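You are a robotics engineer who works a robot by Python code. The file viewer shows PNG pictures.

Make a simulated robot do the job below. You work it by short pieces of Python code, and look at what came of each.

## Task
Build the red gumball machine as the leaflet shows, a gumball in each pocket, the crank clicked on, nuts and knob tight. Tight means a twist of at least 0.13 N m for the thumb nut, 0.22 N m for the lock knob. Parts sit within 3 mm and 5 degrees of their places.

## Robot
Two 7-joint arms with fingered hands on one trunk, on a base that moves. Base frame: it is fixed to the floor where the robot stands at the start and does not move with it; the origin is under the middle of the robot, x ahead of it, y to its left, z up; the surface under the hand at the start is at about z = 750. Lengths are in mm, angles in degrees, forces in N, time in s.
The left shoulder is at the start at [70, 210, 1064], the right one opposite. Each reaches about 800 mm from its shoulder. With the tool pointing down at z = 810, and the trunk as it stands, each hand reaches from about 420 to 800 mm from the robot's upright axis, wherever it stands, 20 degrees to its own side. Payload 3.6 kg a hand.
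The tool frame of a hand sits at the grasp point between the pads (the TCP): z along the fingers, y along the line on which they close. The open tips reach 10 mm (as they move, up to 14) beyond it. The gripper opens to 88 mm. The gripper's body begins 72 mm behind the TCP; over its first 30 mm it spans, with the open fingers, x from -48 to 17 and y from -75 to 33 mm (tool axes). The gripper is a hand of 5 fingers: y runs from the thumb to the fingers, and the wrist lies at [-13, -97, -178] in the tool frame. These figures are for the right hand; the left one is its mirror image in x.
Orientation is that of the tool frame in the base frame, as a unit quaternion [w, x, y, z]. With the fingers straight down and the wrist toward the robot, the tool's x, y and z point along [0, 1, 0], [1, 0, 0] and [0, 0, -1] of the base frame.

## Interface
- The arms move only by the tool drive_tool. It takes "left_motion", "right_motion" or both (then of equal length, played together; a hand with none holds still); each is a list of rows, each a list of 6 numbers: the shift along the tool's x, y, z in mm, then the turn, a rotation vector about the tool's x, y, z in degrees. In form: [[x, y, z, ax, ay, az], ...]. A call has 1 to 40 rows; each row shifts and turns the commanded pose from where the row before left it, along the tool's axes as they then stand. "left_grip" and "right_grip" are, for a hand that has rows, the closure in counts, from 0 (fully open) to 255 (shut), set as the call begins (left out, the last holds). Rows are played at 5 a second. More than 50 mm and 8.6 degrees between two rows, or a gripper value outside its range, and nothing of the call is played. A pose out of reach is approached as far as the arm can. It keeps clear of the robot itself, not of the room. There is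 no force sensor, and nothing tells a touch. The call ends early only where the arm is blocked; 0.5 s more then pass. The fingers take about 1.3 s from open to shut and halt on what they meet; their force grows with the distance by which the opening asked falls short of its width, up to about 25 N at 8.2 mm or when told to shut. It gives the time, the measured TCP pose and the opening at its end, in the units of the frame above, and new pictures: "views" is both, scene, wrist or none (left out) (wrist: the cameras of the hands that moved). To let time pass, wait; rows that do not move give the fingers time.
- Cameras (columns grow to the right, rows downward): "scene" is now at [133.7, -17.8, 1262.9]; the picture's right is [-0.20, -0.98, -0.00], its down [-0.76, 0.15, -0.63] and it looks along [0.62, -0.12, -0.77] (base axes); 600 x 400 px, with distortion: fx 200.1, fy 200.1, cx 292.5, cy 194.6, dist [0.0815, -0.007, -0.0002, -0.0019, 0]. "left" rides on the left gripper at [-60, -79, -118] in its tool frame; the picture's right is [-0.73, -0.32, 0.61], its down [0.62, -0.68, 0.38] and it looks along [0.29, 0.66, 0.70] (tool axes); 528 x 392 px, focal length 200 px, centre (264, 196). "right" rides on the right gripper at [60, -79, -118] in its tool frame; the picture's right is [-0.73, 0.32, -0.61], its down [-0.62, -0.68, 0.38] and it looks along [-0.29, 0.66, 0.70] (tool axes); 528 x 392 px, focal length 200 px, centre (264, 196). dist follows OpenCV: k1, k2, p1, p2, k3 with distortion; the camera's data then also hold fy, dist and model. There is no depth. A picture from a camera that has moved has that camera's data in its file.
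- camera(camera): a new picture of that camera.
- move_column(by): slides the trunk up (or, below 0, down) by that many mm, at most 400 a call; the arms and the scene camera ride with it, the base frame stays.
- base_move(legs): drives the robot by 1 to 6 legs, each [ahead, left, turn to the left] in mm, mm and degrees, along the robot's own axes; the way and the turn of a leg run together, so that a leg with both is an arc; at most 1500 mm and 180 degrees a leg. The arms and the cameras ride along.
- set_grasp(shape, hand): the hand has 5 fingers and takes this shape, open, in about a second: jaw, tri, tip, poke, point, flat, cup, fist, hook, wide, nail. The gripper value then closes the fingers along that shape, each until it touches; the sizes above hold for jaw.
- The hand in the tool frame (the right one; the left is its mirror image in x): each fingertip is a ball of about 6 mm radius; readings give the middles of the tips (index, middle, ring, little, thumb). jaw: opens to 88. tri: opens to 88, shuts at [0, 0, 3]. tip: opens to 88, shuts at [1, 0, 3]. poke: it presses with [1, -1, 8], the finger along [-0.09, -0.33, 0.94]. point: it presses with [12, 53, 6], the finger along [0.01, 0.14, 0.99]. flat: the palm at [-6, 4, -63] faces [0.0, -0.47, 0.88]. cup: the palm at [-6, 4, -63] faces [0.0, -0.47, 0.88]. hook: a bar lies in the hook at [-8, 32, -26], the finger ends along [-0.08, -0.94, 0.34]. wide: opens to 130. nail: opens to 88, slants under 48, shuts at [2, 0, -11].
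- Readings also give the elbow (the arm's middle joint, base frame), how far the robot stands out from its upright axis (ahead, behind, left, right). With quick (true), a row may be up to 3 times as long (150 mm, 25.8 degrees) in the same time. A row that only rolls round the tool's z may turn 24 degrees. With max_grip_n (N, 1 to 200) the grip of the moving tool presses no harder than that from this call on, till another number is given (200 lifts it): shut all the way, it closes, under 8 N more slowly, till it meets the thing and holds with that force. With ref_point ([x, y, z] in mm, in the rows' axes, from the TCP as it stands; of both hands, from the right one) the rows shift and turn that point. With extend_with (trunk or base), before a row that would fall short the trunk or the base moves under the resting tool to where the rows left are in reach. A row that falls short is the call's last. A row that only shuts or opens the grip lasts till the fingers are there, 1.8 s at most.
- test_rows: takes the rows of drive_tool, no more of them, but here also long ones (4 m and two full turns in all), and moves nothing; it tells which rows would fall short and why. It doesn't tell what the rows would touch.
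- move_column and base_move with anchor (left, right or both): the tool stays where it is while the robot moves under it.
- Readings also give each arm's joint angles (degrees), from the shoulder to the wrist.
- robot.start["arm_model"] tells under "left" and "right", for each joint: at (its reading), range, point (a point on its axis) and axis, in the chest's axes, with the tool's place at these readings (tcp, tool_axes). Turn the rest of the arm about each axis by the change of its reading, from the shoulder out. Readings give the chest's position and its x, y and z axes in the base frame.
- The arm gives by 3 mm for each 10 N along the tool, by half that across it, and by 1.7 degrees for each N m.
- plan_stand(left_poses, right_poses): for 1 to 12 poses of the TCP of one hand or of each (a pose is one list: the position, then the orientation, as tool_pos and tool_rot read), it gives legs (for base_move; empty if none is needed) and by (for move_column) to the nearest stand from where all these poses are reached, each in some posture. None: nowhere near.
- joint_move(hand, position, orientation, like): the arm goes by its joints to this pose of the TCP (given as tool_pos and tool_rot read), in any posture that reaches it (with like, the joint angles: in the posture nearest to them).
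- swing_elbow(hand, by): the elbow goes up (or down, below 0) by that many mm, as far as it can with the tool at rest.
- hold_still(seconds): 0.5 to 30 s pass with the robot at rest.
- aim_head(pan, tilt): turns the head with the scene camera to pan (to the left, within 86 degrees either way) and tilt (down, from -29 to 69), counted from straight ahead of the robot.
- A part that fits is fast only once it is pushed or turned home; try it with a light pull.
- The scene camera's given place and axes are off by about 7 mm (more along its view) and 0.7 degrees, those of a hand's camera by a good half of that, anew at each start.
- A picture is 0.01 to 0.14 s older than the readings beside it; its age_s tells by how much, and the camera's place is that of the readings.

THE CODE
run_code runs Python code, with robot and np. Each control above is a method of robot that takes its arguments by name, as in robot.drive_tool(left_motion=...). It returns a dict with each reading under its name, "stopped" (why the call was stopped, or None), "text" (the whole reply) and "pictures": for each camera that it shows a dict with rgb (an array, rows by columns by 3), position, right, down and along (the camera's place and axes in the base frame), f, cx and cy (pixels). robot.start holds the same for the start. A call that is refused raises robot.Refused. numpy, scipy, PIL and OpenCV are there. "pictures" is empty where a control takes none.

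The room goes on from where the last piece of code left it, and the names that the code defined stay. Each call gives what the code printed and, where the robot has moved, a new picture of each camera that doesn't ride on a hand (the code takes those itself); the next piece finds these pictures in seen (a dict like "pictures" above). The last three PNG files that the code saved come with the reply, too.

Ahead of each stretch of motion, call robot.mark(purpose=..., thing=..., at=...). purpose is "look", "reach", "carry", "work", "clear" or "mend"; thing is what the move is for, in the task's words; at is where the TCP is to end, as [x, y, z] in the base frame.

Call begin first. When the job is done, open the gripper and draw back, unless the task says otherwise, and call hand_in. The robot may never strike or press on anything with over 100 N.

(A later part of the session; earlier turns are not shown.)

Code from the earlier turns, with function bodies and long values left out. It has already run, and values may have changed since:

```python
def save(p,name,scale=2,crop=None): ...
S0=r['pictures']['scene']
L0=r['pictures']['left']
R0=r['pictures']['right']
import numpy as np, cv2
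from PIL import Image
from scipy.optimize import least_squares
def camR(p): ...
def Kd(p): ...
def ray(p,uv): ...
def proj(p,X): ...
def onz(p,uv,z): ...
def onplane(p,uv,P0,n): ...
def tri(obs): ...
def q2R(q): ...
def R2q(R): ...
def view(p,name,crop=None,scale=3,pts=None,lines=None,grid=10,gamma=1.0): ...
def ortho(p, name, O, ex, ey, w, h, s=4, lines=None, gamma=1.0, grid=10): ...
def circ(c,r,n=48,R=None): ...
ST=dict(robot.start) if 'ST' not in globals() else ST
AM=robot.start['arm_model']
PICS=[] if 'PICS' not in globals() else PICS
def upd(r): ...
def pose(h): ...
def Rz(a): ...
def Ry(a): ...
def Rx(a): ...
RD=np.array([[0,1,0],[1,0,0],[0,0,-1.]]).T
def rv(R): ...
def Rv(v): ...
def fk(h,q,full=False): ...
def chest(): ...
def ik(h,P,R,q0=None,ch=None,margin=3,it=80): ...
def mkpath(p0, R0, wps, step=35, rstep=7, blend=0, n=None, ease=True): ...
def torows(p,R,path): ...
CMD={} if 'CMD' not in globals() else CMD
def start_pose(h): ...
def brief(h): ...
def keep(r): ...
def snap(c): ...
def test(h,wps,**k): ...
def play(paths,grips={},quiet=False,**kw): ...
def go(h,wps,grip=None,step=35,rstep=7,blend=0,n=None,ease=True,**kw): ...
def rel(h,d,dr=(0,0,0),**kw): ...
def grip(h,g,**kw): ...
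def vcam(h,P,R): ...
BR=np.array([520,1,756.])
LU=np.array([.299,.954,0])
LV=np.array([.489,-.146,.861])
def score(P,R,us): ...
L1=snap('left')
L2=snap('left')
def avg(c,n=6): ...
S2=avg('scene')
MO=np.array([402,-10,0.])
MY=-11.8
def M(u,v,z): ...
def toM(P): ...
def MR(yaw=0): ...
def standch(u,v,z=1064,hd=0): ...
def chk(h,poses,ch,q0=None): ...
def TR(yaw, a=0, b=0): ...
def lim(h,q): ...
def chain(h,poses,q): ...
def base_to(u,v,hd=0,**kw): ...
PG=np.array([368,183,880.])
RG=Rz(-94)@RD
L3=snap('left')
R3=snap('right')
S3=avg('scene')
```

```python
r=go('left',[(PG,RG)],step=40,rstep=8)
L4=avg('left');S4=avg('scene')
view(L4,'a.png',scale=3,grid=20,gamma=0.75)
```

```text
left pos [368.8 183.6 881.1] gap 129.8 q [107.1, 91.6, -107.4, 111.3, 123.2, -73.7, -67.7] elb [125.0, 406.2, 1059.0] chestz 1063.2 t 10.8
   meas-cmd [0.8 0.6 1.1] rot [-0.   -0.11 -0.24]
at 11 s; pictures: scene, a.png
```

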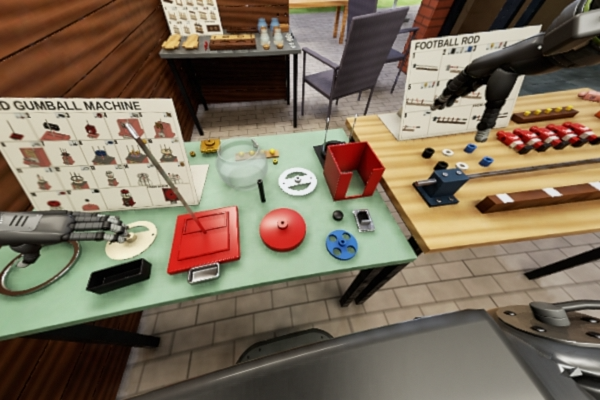

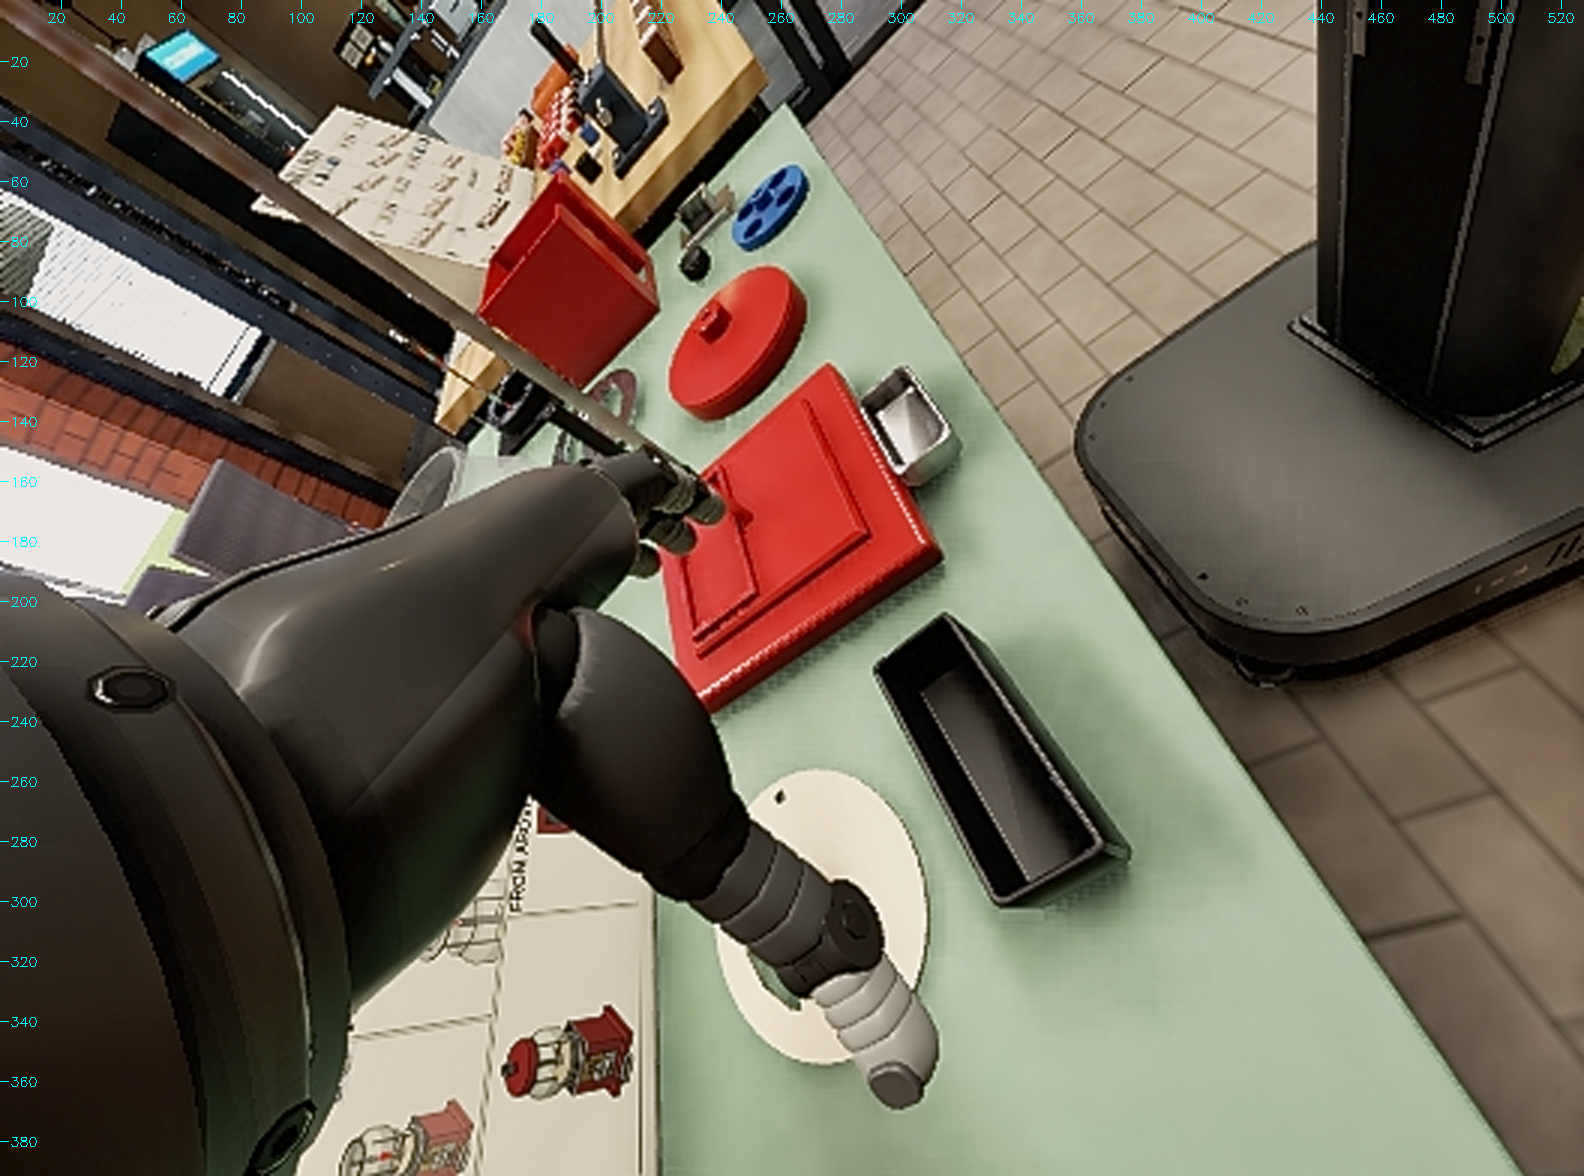

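```python
view(L4,'a.png',(210,105,390,315),7,gamma=0.7)
view(S4,'b.png',(75,195,255,305),8,gamma=0.6)
# leaflet features
Oc=BR+202*LU+148*LV; s_=2.0
LVn=LV-LU*(LU@LV); LVn/=np.linalg.norm(LVn)
def rect(p): return cv2.cvtColor(ortho(p,None,Oc,-LU,LVn,440,330,s_,grid=0),cv2.COLOR_RGB2GRAY).astype(np.float32)
def unrect(p,xy): return proj(p,Oc+(-LU)*((xy[0]+.5)/s_-220)+LVn*(165-(xy[1]+.5)/s_))
ims={p['id']:cv2.GaussianBlur(rect(p),(0,0),3.0 if p['cam']=='left' else 1.0) for p in (S2,S3,S4,L0,L1,L2,L3,L4,R0,S0)}
ref=ims[S2['id']]
fe=cv2.goodFeaturesToTrack(ref,150,0.03,25,blockSize=15).reshape(-1,2).astype(int)
TR_=[]
for x,y in fe:
    if not(75<x<810 and 70<y<590): continue
    tpl=ref[y-22:y+23,x-22:x+23];ob=[(S2['id'],unrect(S2,(x,y)))]
    for i,im in ims.items():
        if i==S2['id']: continue
        w=im[y-47:y+48,x-47:x+48]; c=cv2.matchTemplate(w,tpl,cv2.TM_CCOEFF_NORMED); _,m,_,(a,b)=cv2.minMaxLoc(c)
        if m>0.9 and 0<a<50 and 0<b<50:
            dx=.5*(c[b,a-1]-c[b,a+1])/(c[b,a-1]-2*m+c[b,a+1]);dy=.5*(c[b-1,a]-c[b+1,a])/(c[b-1,a]-2*m+c[b+1,a])
            ob.append((i,unrect(PICS[i],(x+a+dx-25,y+b+dy-25))))
    if len(ob)>=4: TR_.append(ob)
from collections import Counter
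print(len(TR_),Counter(i for t in TR_ for i,_ in t),{n:globals()[n]['id'] for n in 'S0 S2 S3 S4 L0 L1 L2 L3 L4 R0 R3'.split()})
```

```text
103 Counter({7: 103, 0: 102, 12: 94, 10: 76, 3: 68, 8: 49, 5: 36, 1: 21, 2: 20, 11: 18}) {'S0': 0, 'S2': 7, 'S3': 10, 'S4': 12, 'L0': 1, 'L1': 3, 'L2': 5, 'L3': 8, 'L4': 11, 'R0': 2, 'R3': 9}
at 11 s; pictures: a.png, b.png
```

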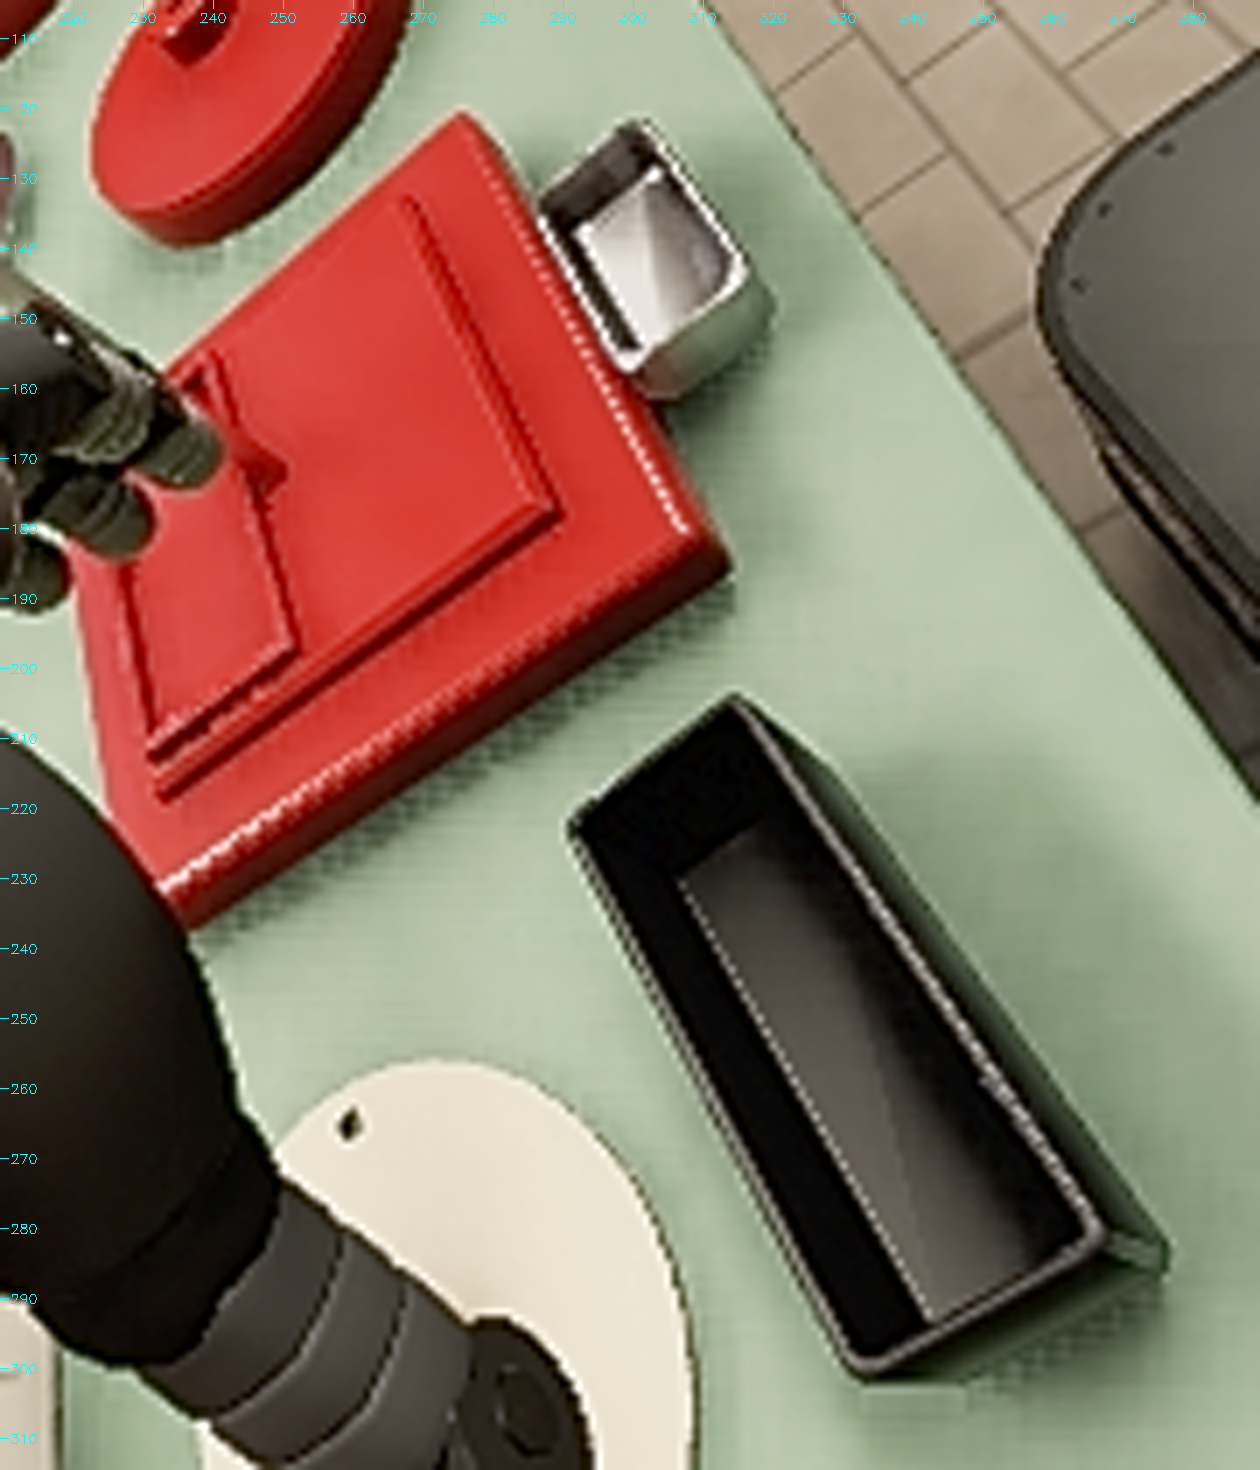

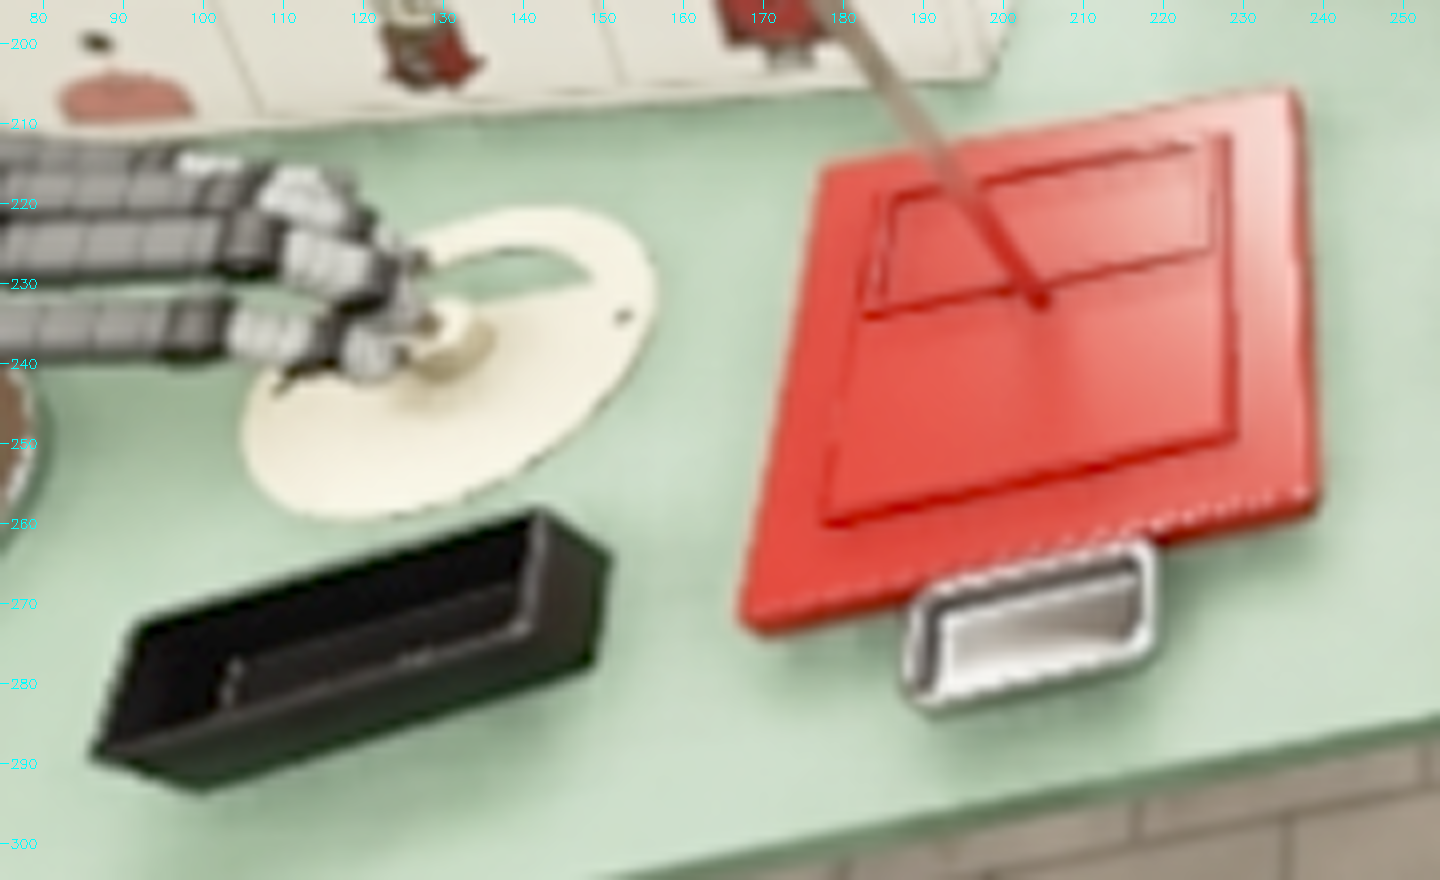

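```python
src=r'''
from scipy.sparse import lil_matrix
CAL={c:np.zeros(6) for c in('scene','left','right')} if 'CAL' not in globals() else CAL
PN={} if 'PN' not in globals() else PN
def C(p,cal=None,pn=None):
    if p.get('cor'): return p
    x=CAL[p['cam']] if cal is None else cal
    n=PN.get(p['id'],np.zeros(6)) if pn is None else pn
    R=camR(p); R2=Rv(n[3:])@R@Rv(x[3:]); q=dict(p)
    q.update(position=np.array(p['position'])+R@x[:3]+n[:3],right=R2[:,0],down=R2[:,1],along=R2[:,2],cor=True); return q
def D(xy,o,s): return np.array(o)+(np.array(xy,float)+.5)/s-.5
def BA(tracks,ws=None,sp=0.8,sr=0.12):
    ids=sorted({i for t in tracks for i,_ in t}); ix={i:k for k,i in enumerate(ids)}; cams=['scene','left','right']
    ws=np.ones(len(tracks)) if ws is None else np.array(ws,float)
    X0=np.array([tri([(C(PICS[i]),uv) for i,uv in t])[0] for t in tracks])
    by={i:[(k,uv) for k,t in enumerate(tracks) for j,uv in t if j==i] for i in ids}
    by={i:(np.array([k for k,_ in v]),np.array([uv for _,uv in v],float)) for i,v in by.items()}
    n0=18+6*len(ids); pr=np.r_[5,5,7,.6,.6,.6,[3,3,4,.4,.4,.4]*2,([sp]*3+[sr]*3)*len(ids)]
    def f(x):
        X=x[n0:].reshape(-1,3);r=[x[:n0]/pr]
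        for i in ids:
            p=PICS[i];c=cams.index(p['cam']);k,uv=by[i]
            r.append(((proj(C(p,x[6*c:6*c+6],x[18+6*ix[i]:24+6*ix[i]]),X[k])-uv)*ws[k,None]/0.4).ravel())
        return np.concatenate(r)
    x0=np.r_[np.concatenate([CAL[c] for c in cams]),np.zeros(6*len(ids)),X0.ravel()]
    m=len(f(x0));S=lil_matrix((m,len(x0)),dtype=int);S[np.arange(n0),np.arange(n0)]=1;row=n0
    for i in ids:
        c=cams.index(PICS[i]['cam'])
        for k in by[i][0]:
            S[row:row+2,6*c:6*c+6]=1;S[row:row+2,18+6*ix[i]:24+6*ix[i]]=1;S[row:row+2,n0+3*k:n0+3*k+3]=1;row+=2
    from scipy.optimize._numdiff import approx_derivative,group_columns
    G=group_columns(S);x=x0
    for it in range(12):
        r=f(x);J=approx_derivative(f,x,method='2-point',abs_step=1e-4,sparsity=(S,G)).toarray()
        w=np.ones(m);w[n0:]=1/(1+(r[n0:]/(2.0 if it>2 else 6))**2)
        H=J.T@(J*w[:,None]);x=x-np.linalg.solve(H+1e-6*np.eye(len(x)),J.T@(w*r))
    sd=np.sqrt(np.diag(np.linalg.inv(H+1e-6*np.eye(len(x)))))
    for c,nm in enumerate(cams): CAL[nm]=x[6*c:6*c+6].copy(); print(nm,CAL[nm],'+-',sd[6*c:6*c+6])
    r=f(x);row=n0
    for i in ids:
        PN[i]=x[18+6*ix[i]:24+6*ix[i]].copy();n=2*len(by[i][0]);print(i,PICS[i]['cam'],n//2,'med',round(np.median(np.abs(r[row:row+n]))*.4,2),PN[i]);row+=n
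    return x[n0:].reshape(-1,3)
'''
open('h3.py','w').write(src); exec(src)
l4=lambda x,y:(11,D((x,y),(210,105),7)); s4=lambda x,y:(12,D((x,y),(75,195),8)); s2=lambda x,y:(7,D((x,y),(160,200),9))
l0=lambda x,y:(1,D((x,y),(0,0),2)); r0=lambda x,y:(2,D((x,y),(0,0),2)); r3=lambda x,y:(9,D((x,y),(0,0),3)); s0=lambda x,y:(0,D((x,y),(255,125),7)); l4f=lambda x,y:(11,D((x,y),(0,0),3))
MAN={'box_br':[l4(565,825),s4(545,507),s2(508,457)],'box_bl':[l4(858,1385),s4(135,622),s2(133,502)],'box_fl':[l4(1110,1235),s4(87,755),s2(92,640)],
'box_fr':[l4(735,692),s4(532,632),s2(495,598)],'box_fl0':[l4(1172,1262),s4(200,795),s2(163,691)],'brush_r':[l4(349,1125),s4(624,316),s2(561,246)],
'rodfoot':[l4(272,472),s4(1040,300),s2(1004,326)],'base_fl0':[l4(733,572),s4(765,638),s2(703,647)],
'ball4':[s0(575,244),l0(986,243),r0(430,339),r3(492,271)],'nutA':[s0(591,318),r0(405,359),r3(456,299)],
'lidhole':[s0(671,816),r0(116,522),r3(17,444)],'wheelhole':[s0(1158,1068),r3(176,753)],'tophole':[s0(772,477),r0(376,455),r3(425,409)],
'b_tfl':[s0(1207,523),r3(477,516),r0(413,573)],'b_tfr':[s0(1628,535),r3(658,657)],'b_tbl':[s0(1085,272),r3(605,412),r0(503,481),l4f(480,316)],'b_tbr':[s0(1435,277),r3(741,531)],
'b_bfl':[s0(1058,708),r3(441,597),r0(363,603),l4f(660,308)],'b_bfr':[s0(1398,718),r3(587,706),r0(518,712)],
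'tab_fr':[r3(400,1058),l4f(785,103),(0,D((1536,912),(0,0),3))]}
MAN['b_tfl'].pop(); MAN.pop('tab_fr')
X=BA(TR_+list(MAN.values()),[0.5]*len(TR_)+[1]*len(MAN))
for (n,t),x in zip(MAN.items(),X[len(TR_):]): print(n,toM(x),tri([(C(PICS[i]),uv) for i,uv in t])[1])
```

```text
scene [  2.39  -2.67 -14.81  -0.39  -0.18   0.07] +- [2.08 2.25 2.1  0.2  0.16 0.15]
left [ 3.85 -2.28 -0.3  -0.16 -0.11  0.53] +- [1.27 1.34 1.51 0.16 0.15 0.15]
right [-1.33 -0.94  1.02  0.27 -0.4   0.2 ] +- [2.17 2.15 2.2  0.22 0.22 0.17]
0 scene 113 med 0.04 [-0.17 -0.29  0.18 -0.04 -0.02 -0.01]
1 left 22 med 0.05 [-0.46 -0.89 -0.55 -0.14  0.07 -0.05]
2 right 27 med 0.09 [ 0.15 -0.05 -0.73  0.02 -0.03  0.02]
3 left 68 med 0.06 [-0.05  0.39  0.29 -0.03 -0.03  0.  ]
5 left 36 med 0.05 [-0.01 -0.33 -0.08  0.06 -0.01 -0.05]
7 scene 111 med 0.03 [-0.13 -0.09  0.25  0.01  0.02 -0.06]
8 left 49 med 0.06 [ 0.69  0.8  -0.46 -0.    0.03 -0.02]
9 right 11 med 0.12 [-0.08  0.16  0.68  0.03  0.03 -0.  ]
10 scene 76 med 0.03 [ 0.12  0.07 -0.06  0.02 -0.01  0.01]
11 left 28 med 0.38 [-0.24  0.01  0.67 -0.05 -0.17  0.1 ]
12 scene 102 med 0.05 [ 0.16  0.2  -0.18  0.02  0.01  0.06]
box_br [-57.06 131.02 789.89] [[0.4, -0.0], [-0.1, -0.3], [0.1, 0.1]]
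box_bl [-68.23 227.82 789.08] [[-0.0, 0.0], [-0.0, -0.1], [0.0, 0.1]]
box_fl [-107.2   222.37  790.27] [[-2.1, 0.2], [-0.2, 0.4], [-0.2, 0.4]]
box_fr [-95.08 125.04 788.4 ] [[0.3, -0.1], [-0.0, -0.2], [0.1, -0.0]]
box_fl0 [-106.01  222.7   750.53] [[-0.6, -0.0], [0.2, -0.0], [-0.3, 0.2]]
brush_r [ 29.01 146.22 755.5 ] [[0.2, 0.0], [-0.1, -0.2], [0.1, 0.1]]
rodfoot [-13.86  -2.3  785.32] [[0.5, -0.2], [0.1, -0.0], [-0.1, -0.3]]
base_fl0 [-97.3   78.87 754.06] [[-0.1, -0.1], [0.5, -0.1], [-0.5, 0.0]]
ball4 [ 318.41 -225.1   765.34] [[-0.3, 0.1], [1.0, -0.2], [0.2, -0.4], [0.1, 0.3]]
nutA [ 267.12 -228.78  760.68] [[-0.1, -0.1], [0.1, 0.3], [-0.2, -0.1]]
lidhole [ -30.83 -210.83  792.72] [[-0.2, -0.1], [0.2, 0.6], [-0.2, -0.2]]
wheelhole [-108.7  -361.86  774.33] [[-0.1, -0.1], [-0.1, 0.2]]
tophole [ 146.22 -294.08  775.47] [[0.4, 0.2], [-0.1, -0.8], [0.0, 0.3]]
b_tfl [  42.9  -391.48  874.27] [[0.1, 0.4], [0.3, -0.4]]
b_tfr [  38.38 -521.38  875.84] [[0.1, 0.2], [0.1, -0.3]]
b_tbl [ 172.68 -394.86  876.45] [[0.2, 0.1], [0.5, -1.3], [-0.3, 0.7], [0.5, 0.2]]
b_tbr [ 166.5  -523.97  876.29] [[0.0, 0.1], [0.1, -0.1]]
b_bfl [  43.03 -393.26  755.19] [[0.5, -0.8], [-0.4, 0.3], [-0.6, 0.2], [0.2, 0.3]]
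b_bfr [  23.56 -517.13  784.35] [[11.3, -5.8], [8.6, -1.2], [-23.7, -3.5]]
at 11 s; pictures: none, as the robot has not moved
```

```python
src=r'''
from scipy.ndimage import map_coordinates,gaussian_filter
def chan(p,kind):
    a=p['rgb'].astype(float)
    if kind=='red': return (a[...,0]-a[...,1])[...,None]
    if kind=='redn': return (200*(a[...,0]-a[...,1])/(a[...,0]+a[...,1]+30))[...,None]
    if kind=='gray': return a.mean(2)[...,None]
    if kind=='dark': return -a.mean(2)[...,None]
    if kind=='green': return (a[...,1]-.5*a[...,0]-.5*a[...,2])[...,None]*-3
    if kind=='blue': return (a[...,2]-a[...,0])[...,None]
    if kind=='yel': return (.5*a[...,0]+.5*a[...,1]-a[...,2])[...,None]
    return a
def edges(im,uv,nr,w,pol=0,thr=4):
    t=np.arange(-w-1,w+1.01,.25); tg=np.c_[-nr[:,1],nr[:,0]]; pr=0
    for o in(-.7,0,.7):
        P=uv[:,None]+t[None,:,None]*nr[:,None]+o*tg[:,None]
        pr=pr+np.stack([map_coordinates(im[...,c],[P[...,1],P[...,0]],order=1,mode='nearest') for c in range(im.shape[2])],-1)/3
    g=gaussian_filter(pr,(0,2.4,0),order=(0,1,0),mode='nearest')*4
    g=np.linalg.norm(g,axis=2) if pol==0 else -pol*g[...,0]
    g=g[:,4:-4];t=t[4:-4];k=g.argmax(1);ok=(k>0)&(k<len(t)-1);k=np.clip(k,1,len(t)-2);i=np.arange(len(k))
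    a,b,c=g[i,k-1],g[i,k],g[i,k+1];d=t[k]+.25*.5*(a-c)/np.minimum(a-2*b+c,-1e-9)
    ok&=(b>thr)&(uv[:,0]>2)&(uv[:,1]>2)&(uv[:,0]<im.shape[1]-3)&(uv[:,1]<im.shape[0]-3)
    return d,ok
def hull2(p,P):
    u=proj(p,P);h=cv2.convexHull(u.astype(np.float32),returnPoints=False).ravel();u=u[h]
    if np.sum(u[:,0]*np.roll(u[:,1],-1)-u[:,1]*np.roll(u[:,0],-1))<0:u=u[::-1]
    e=np.roll(u,-1,0)-u;L=np.linalg.norm(e,axis=1);k=L>1e-6;u,e,L=u[k],e[k],L[k]
    return u,e,L,np.c_[e[:,1],-e[:,0]]/L[:,None]
def efit(items,x0,sig=None,ws=(4,3,2,1.5,1.5),verbose=True):
    # items: (picture, fn(x)->3D points, 'hull'|'line', channel, polarity[, keep(uv)->bool]); polarity 1: the channel falls outward
    x=np.array(x0,float);x0=x.copy();sig=np.full(len(x),1e3) if sig is None else np.array(sig,float)
    its=[(C(it[0]),)+tuple(it[1:]) for it in items];ims=[chan(it[0],it[3]) for it in its]
    for w in ws:
        obs=[]
        for it,im in zip(its,ims):
            p,fn,kind=it[:3]
            if kind=='hull':
                u,e,L,n=hull2(p,fn(x));cs=np.r_[0,np.cumsum(L)];s=np.arange(.3,cs[-1],1.5);k=np.searchsorted(cs,s)-1
                uv=u[k]+e[k]*((s-cs[k])/L[k])[:,None];nr=n[k]
            else:
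                uv=proj(p,fn(x));tg=np.gradient(uv,axis=0);tg/=np.linalg.norm(tg,axis=1)[:,None]+1e-12;nr=np.c_[tg[:,1],-tg[:,0]]
            d,ok=edges(im,uv,nr,w,it[4])
            if len(it)>5 and it[5] is not None: ok&=it[5](uv)
            obs.append((uv+d[:,None]*nr,nr,ok))
        def res(x,split=False):
            r=[]
            for it,(q,nr,ok) in zip(its,obs):
                if it[2]=='hull':
                    u,e,L,n=hull2(it[0],it[1](x));r.append((q[ok]@n.T-(u*n).sum(1)).max(1) if ok.any() else np.zeros(0))
                else: r.append(((proj(it[0],it[1](x))-q)*nr).sum(1)[ok])
            if split: return r
            r=np.concatenate(r);s=.25*w;return np.r_[np.sign(r)*s*np.sqrt(np.log1p((r/s)**2))/1.0,(x-x0)/sig]
        o=least_squares(res,x,diff_step=None,x_scale=1.0,jac=lambda x:np.array([(res(x+d)-res(x-d))/.04 for d in np.eye(len(x))*.02]).T,max_nfev=12);x=o.x
    if verbose:
        print('fit',x,'sd',np.sqrt(np.diag(np.linalg.inv(o.jac.T@o.jac))),'n,med',[(len(r),round(float(np.median(np.abs(r))),2)) for r in res(x,True) if len(r)])
    return x
def seg(a,b,n=20): return np.linspace(np.array(a,float),np.array(b,float),n)
def place(P,u,v,z,yaw=0): return (np.array(P,float)@Rz(yaw).T+[u,v,z])@Rz(MY).T+MO
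def boxpts(a,b,z0,z1,n=4):
    c=np.array([[a,b],[-a,b],[-a,-b],[a,-b],[a,b]])/2.;P=np.concatenate([seg(c[i],c[i+1],n+1)[:-1] for i in range(4)]+[c[:1]])
    return np.r_[np.c_[P,np.full(len(P),z0)],np.c_[P,np.full(len(P),z1)]]
def sq(a,b,z=0,n=6): return boxpts(a,b,z,z,n)[:4*n+1]
def cyl(r,z0,z1,n=40): return np.r_[circ([0,0,z0],r,n),circ([0,0,z1],r,n)]
def tile(name,ims,cols=None):
    cols=cols or len(ims);h=max(i.shape[0] for i in ims);w=max(i.shape[1] for i in ims);R=(len(ims)+cols-1)//cols
    o=np.zeros((R*h,cols*w,3),np.uint8)
    for k,i in enumerate(ims): o[k//cols*h:k//cols*h+i.shape[0],k%cols*w:k%cols*w+i.shape[1]]=i
    Image.fromarray(o).save(name)
def zoom(p,P,size=700,pad=12,lines=None,pts=None,gamma=1.0,grid=10):
    p=C(p);u=proj(p,np.array(P,float).reshape(-1,3));c=(u.min(0)+u.max(0))/2;h=int((u.max(0)-u.min(0)).max()/2+pad)
    x0,y0=max(int(c[0]-h),0),max(int(c[1]-h),0);s=size/(2*h)
    view(p,'/tmp/z.png',(x0,y0,x0+2*h,y0+2*h),s,pts,lines,grid,gamma);print('zoom',p['id'],p['cam'],'origin',(x0,y0),'scale',round(s,3))
    return np.array(Image.open('/tmp/z.png'))
EU=Rz(MY)@[1,0,0];EV=Rz(MY)@[0,1,0];EZ=np.array([0,0,1.])
def top(p,u,v,z,w,s=4,**k): return ortho(C(p),None,M(u,v,z),-EV,EU,w,w,s,**k)
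'''
open('h4.py','w').write(src); exec(src)
fb=lambda x:place(boxpts(x[3],x[4],x[5],x[6]),x[0],x[1],0,x[2])
xb=efit([(p,fb,'hull','dark',1) for p in (L4,S4,S2)],[-82,176.5,7,39.5,98,751,789])
fp=lambda x:place(boxpts(x[3],x[3],x[4],x[5]),x[0],x[1],0,x[2])
xp=efit([(p,fp,'hull','redn',1) for p in (L4,S4,S2,L0,R0)],[-13,-3,0,165,751,770])
tile('a.png',[top(p,xp[0],xp[1],xp[5]+2,180,4) for p in (L4,S2,S4,L0)],2)
```

```text
fit [-82.   176.43   6.79  39.63  95.78 752.96 791.63] sd [0.17 0.2  0.21 0.37 0.53 0.94 0.6 ] n,med [(171, 0.13), (110, 0.29), (89, 0.21)]
fit [-12.62  -2.11   1.15 166.54 756.45 772.68] sd [0.13 0.15 0.09 0.31 0.47 0.38] n,med [(180, 0.24), (148, 0.28), (155, 0.17), (130, 0.1), (115, 0.38)]
at 11 s; pictures: a.png
```

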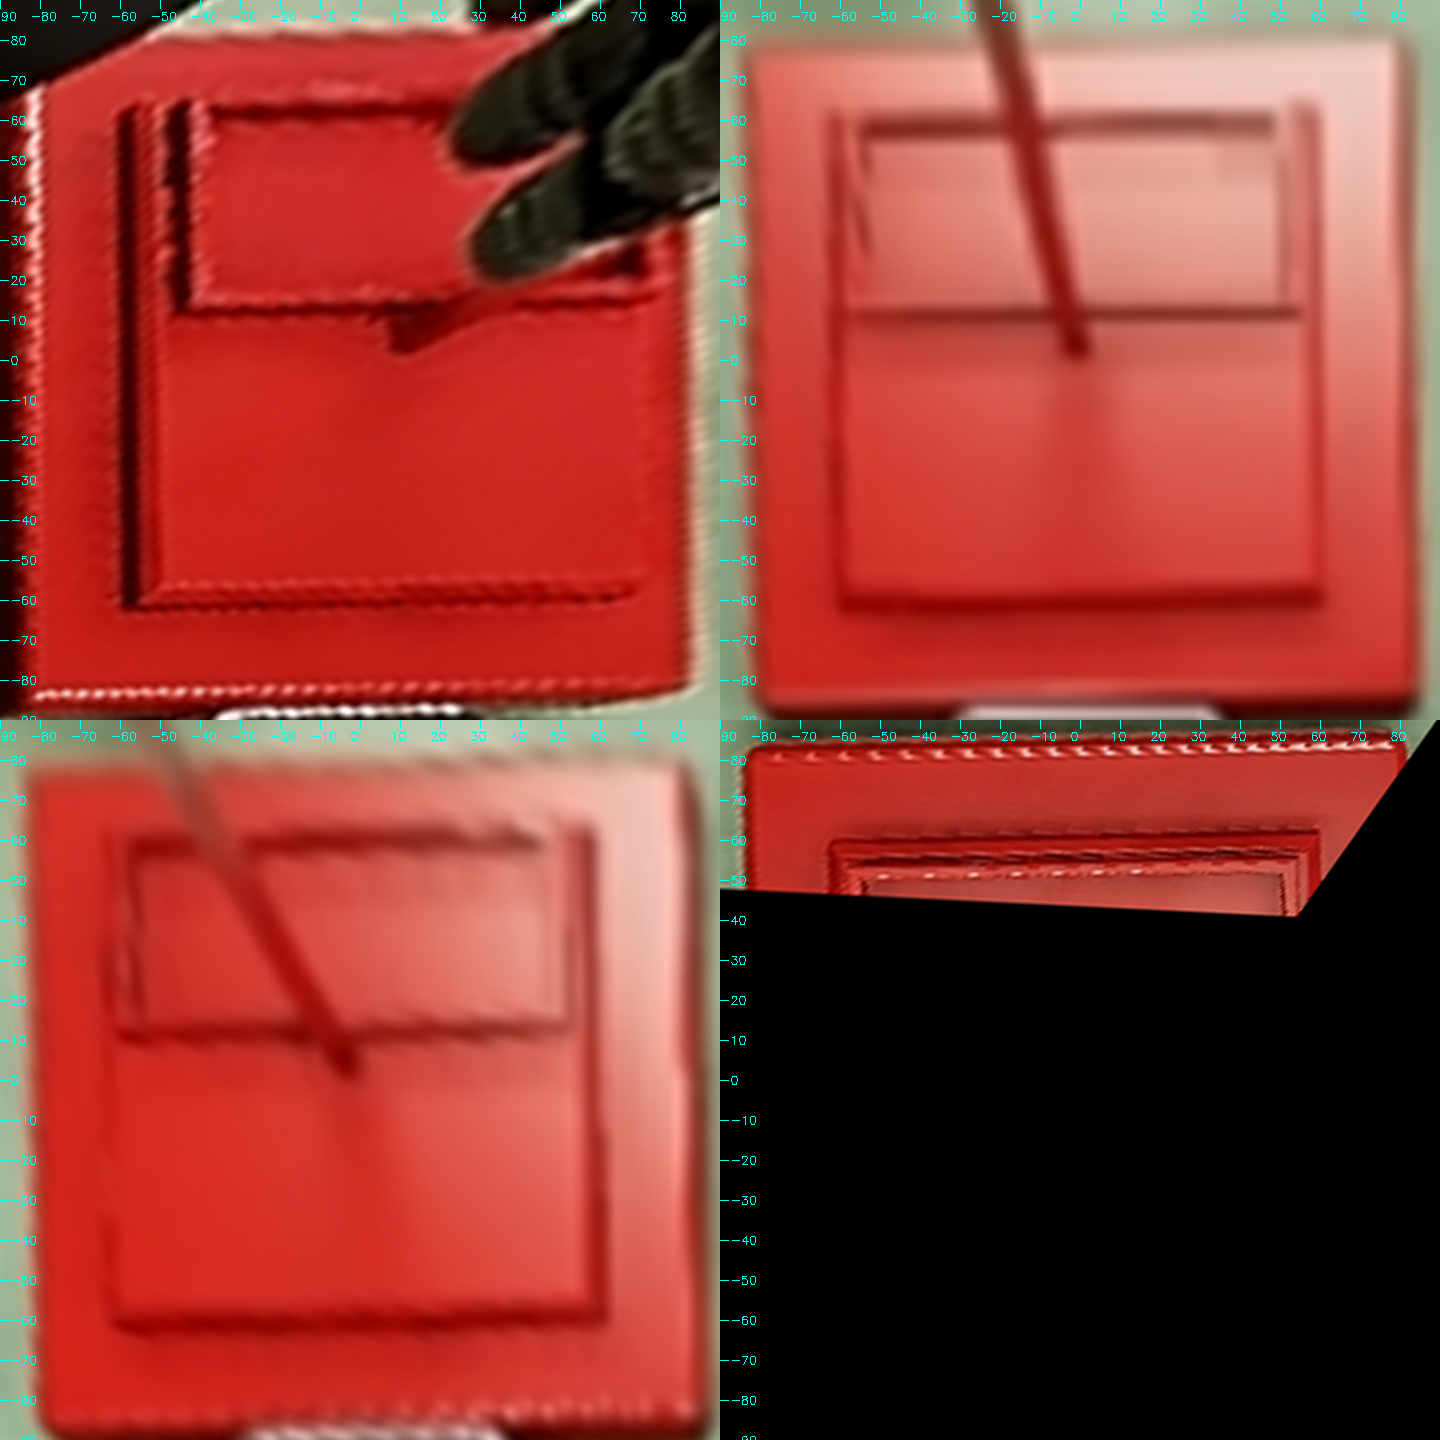

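```python
Pbox=M(xb[0],xb[1],0); ybox=MY+xb[2]
MO=M(xp[0],xp[1],0); MY=MY+xp[2]; EU=Rz(MY)@[1,0,0];EV=Rz(MY)@[0,1,0]
print(MO,MY,Pbox,ybox)
RG=Rz(ybox-90)@RD; PG=Pbox+[0,0,773]+RG@[4,0,0]
robot.mark(purpose='reach',thing='coin box',at=PG.tolist())
r=go('left',[(PG+[0,0,45],RG),(PG,RG,20)],step=30,blend=20)
r=grip('left',86,max_grip_n=15)
print(ST['left_fingertips'])
L5=snap('left'); view(L5,'a.png',(150,130,450,392),3.5,gamma=0.7)
```

```text
[389.22  -9.49   0.  ] -10.648997960224381 [357.82 179.47   0.  ] -5.012897407271732
left pos [361.3 179.2 774.3] gap 129.8 q [94.4, 88.4, -115.0, 108.9, 122.1, -57.6, -79.4] elb [137.3, 401.6, 1052.6] chestz 1063.3 t 12.4
   meas-cmd [-0.5   0.08  1.3 ] rot [ 0.12  0.22 -0.03]
left pos [361.3 178.9 774.8] gap 101.8 q [94.4, 88.4, -115.0, 108.8, 122.2, -57.7, -79.4] elb [137.3, 401.6, 1052.6] chestz 1061.8 t 13.9
   meas-cmd [-0.5  -0.22  1.8 ] rot [ 0.01  0.23 -0.03]
[[-5.4, 56.4, -1.9], [8.3, 53.2, 0.9], [23.5, 50.2, -0.4], [35.4, 48.1, -15.4], [0.0, -57.5, -3.5]]
at 14 s; pictures: scene, a.png
```

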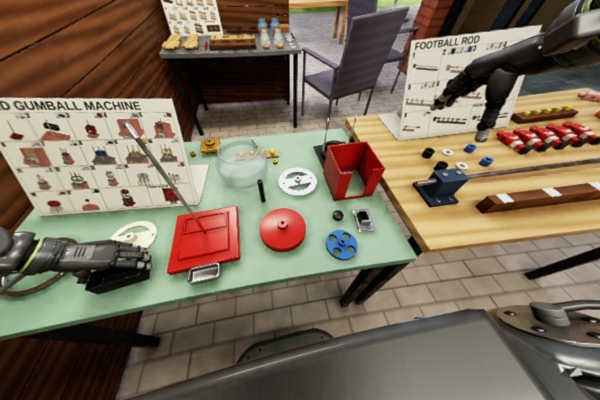

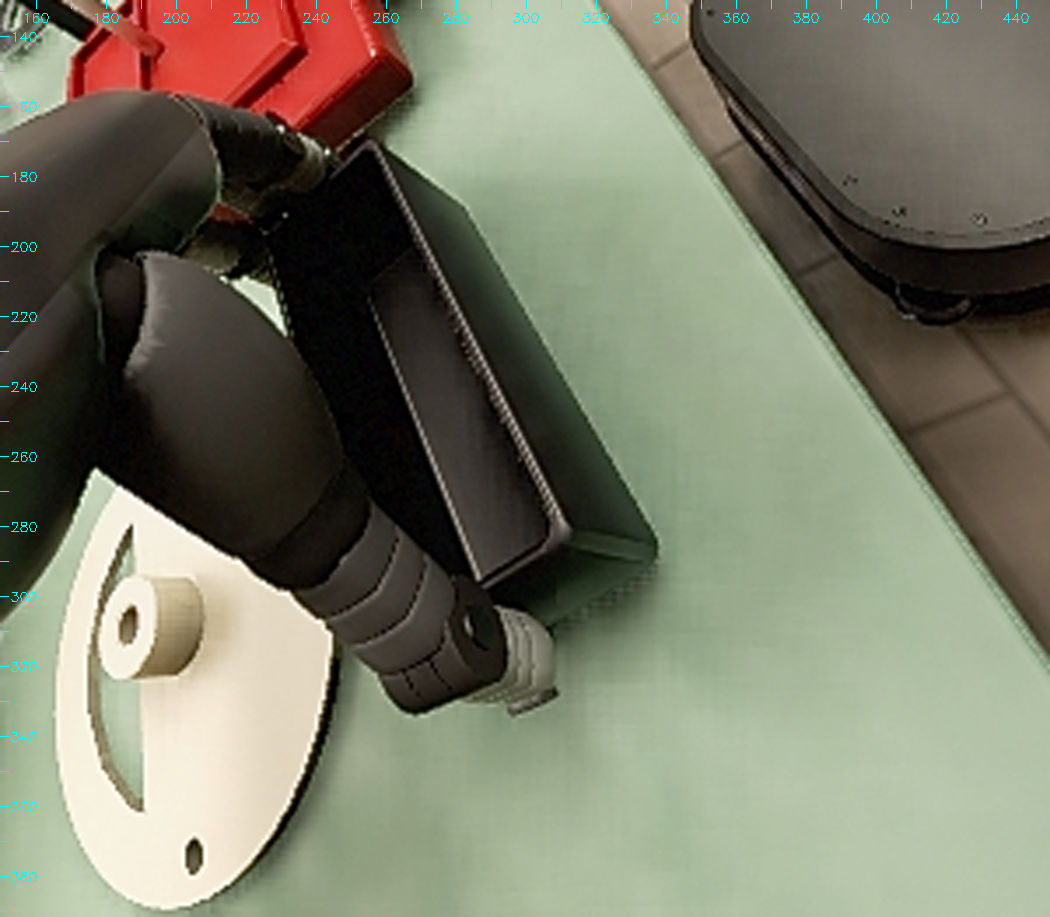

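```python
xb5=efit([(L5,fb,'hull','dark',1,lambda uv:uv[:,0]>np.interp(uv[:,1],[170,310],[250,300]))],np.r_[toM(Pbox)[:2],ybox-MY,xb[3:]],sig=[1e3,1e3,1e3,.01,.01,.01,.01])
print(toM(Pbox),ybox-MY)
RB=MR(-90)
robot.mark(purpose='carry',thing='coin box',at=M(36,0,802).tolist())
p,R=start_pose('left')
print(test('left',[(p+[0,0,60],R),(M(42,120,836),RB),(M(40,0,830),RB),(M(36,0,800),RB)]))
r=go('left',[(p+[0,0,62],R,25),(M(44,125,838),RB),(M(40,0,832),RB,28),(M(36,0,820),RB,15)],step=35,blend=30)
L6=avg('left',3);S6=avg('scene',3)
ims=[zoom(p,place(boxpts(130,130,775,835),10,0,0),800,gamma=.7) for p in (L6,S6)];tile('a.png',ims)
```

```text
fit [-67.6  181.13   5.28  39.63  95.78 752.96 791.63] sd [0.11 0.33 0.2  0.01 0.01 0.01 0.01] n,med [(106, 0.11)]
[-65.78 179.9    0.  ] 5.63610055295265
every row is in reach
left fingertips at the last pose, as now bent (base frame): [[409.0, -70.0, 803.0], [423.0, -69.0, 800.0], [437.0, -69.0, 801.0], [450.0, -69.0, 817.0], [435.0, 41.0, 804.0]]
left pos [423.  -15.9 821.3] gap 96.9 q [98.6, 55.4, -112.5, 103.0, 123.8, -49.4, -58.5] elb [280.8, 303.0, 1081.5] chestz 1060.9 t 16.9
   meas-cmd [-1.6   0.24  1.3 ] rot [-0.21  0.25 -0.02]
zoom 14 left origin (191, 87) scale 2.778
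zoom 15 scene origin (152, 181) scale 8.889
at 17 s; pictures: scene, z.png, a.png
```

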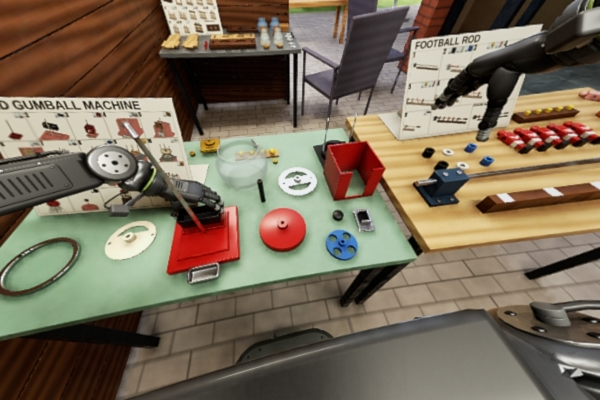

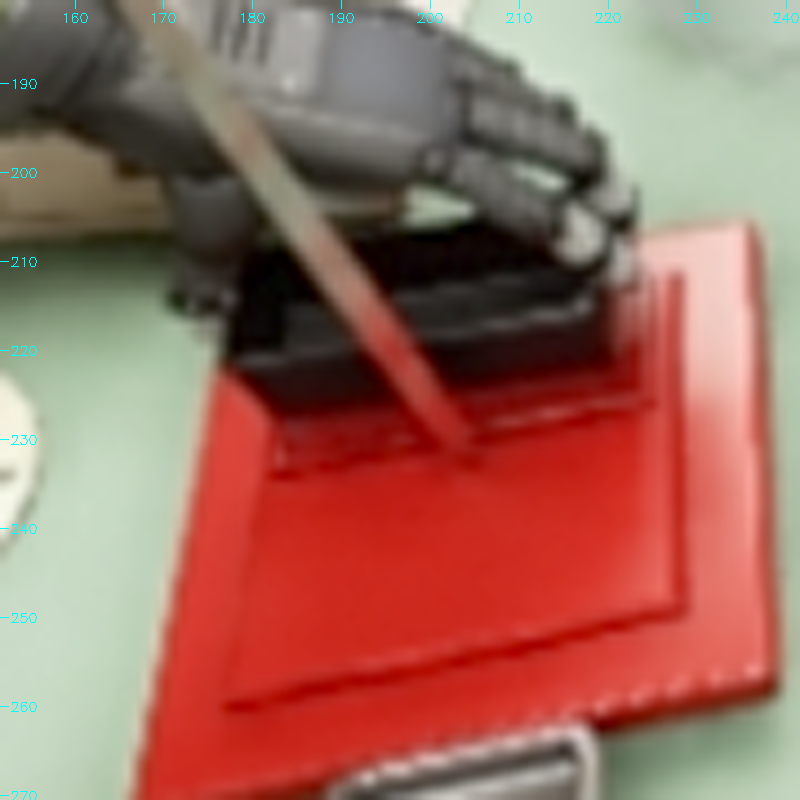

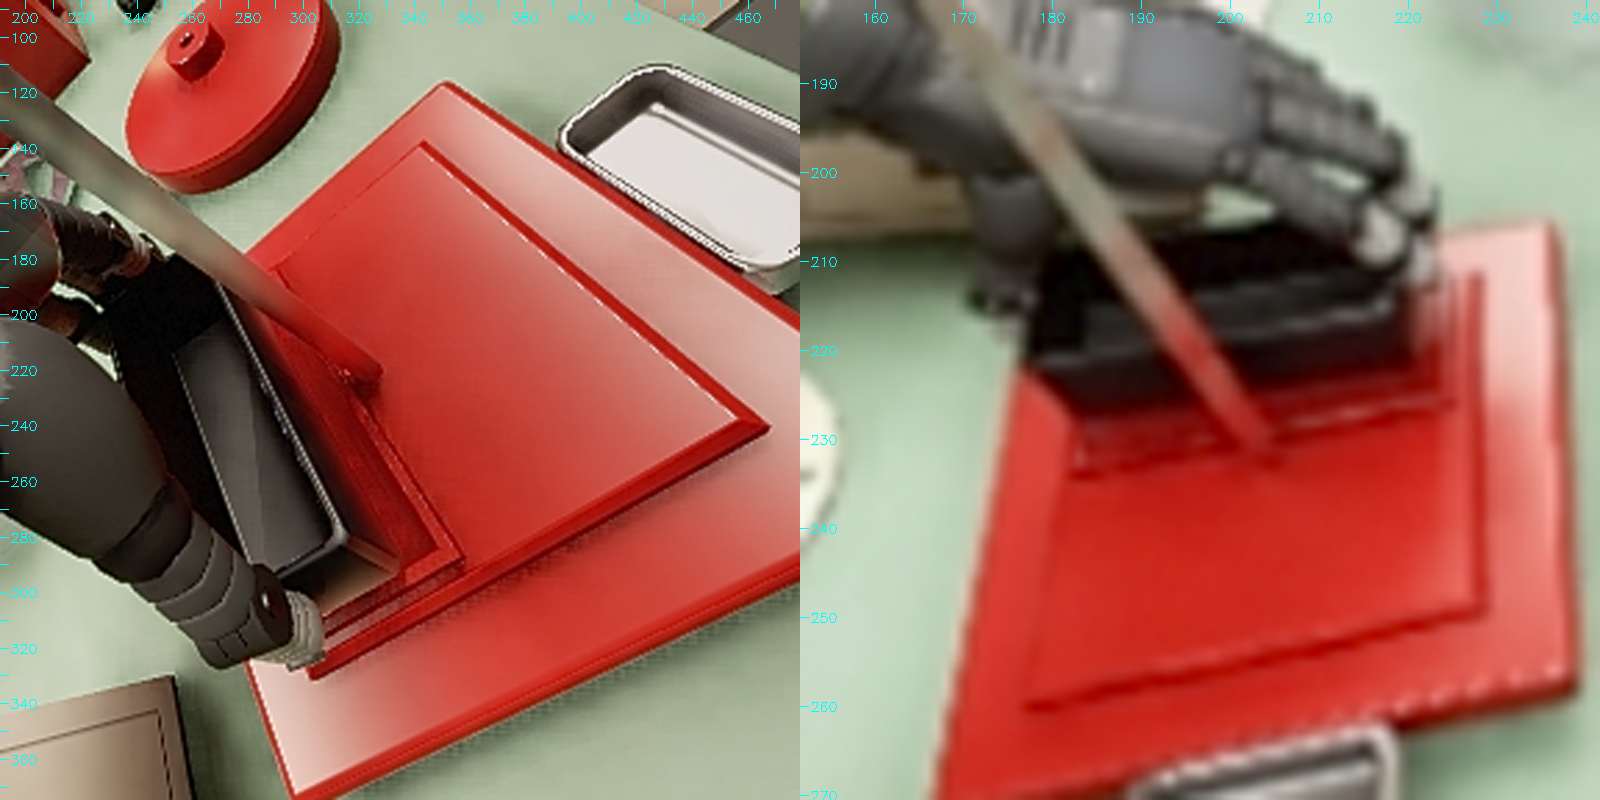

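```python
s=open('h1.py').read().replace("    Image.fromarray(im).save(name)\ndef ortho","    if name: Image.fromarray(im).save(name)\n    return im\ndef ortho");open('h1.py','w').write(s);exec(s)
s=open('h4.py').read().replace("view(p,'/tmp/z.png',","im=view(p,None,").replace("return np.array(Image.open('/tmp/z.png'))","return im");open('h4.py','w').write(s);exec(s)
def place6(P,x): return (np.array(P,float)@Rv(x[3:6]).T+x[:3])@Rz(MY).T+MO
fb6=lambda x:place6(boxpts(39.6,96.5,0,38.6),x)
xb6=efit([(L6,fb6,'hull','red',-1,lambda uv:uv[:,0]>np.interp(uv[:,1],[170,310],[252,305])),(S6,fb6,'hull','red',-1,lambda uv:(uv[:,1]>219))],[33,1,795,0,0,0],sig=[9,9,9,2,2,2])
ln=[fb6(xb6)[:17],fb6(xb6)[17:],place(sq(43,101),32,0,782),place(sq(122,122),0,0,772.7)]
tile('a.png',[zoom(L6,place(boxpts(60,110,775,835),25,0,0),900,gamma=.7,lines=ln),top(L6,20,10,782,130,7,gamma=.7)])
```

```text
fit [ 35.94   2.55 792.63   1.     0.87   0.89] sd [0.57 0.64 1.55 1.57 1.2  0.53] n,med [(103, 0.32), (35, 0.31)]
zoom 14 left origin (194, 139) scale 4.5
at 17 s; pictures: a.png
```

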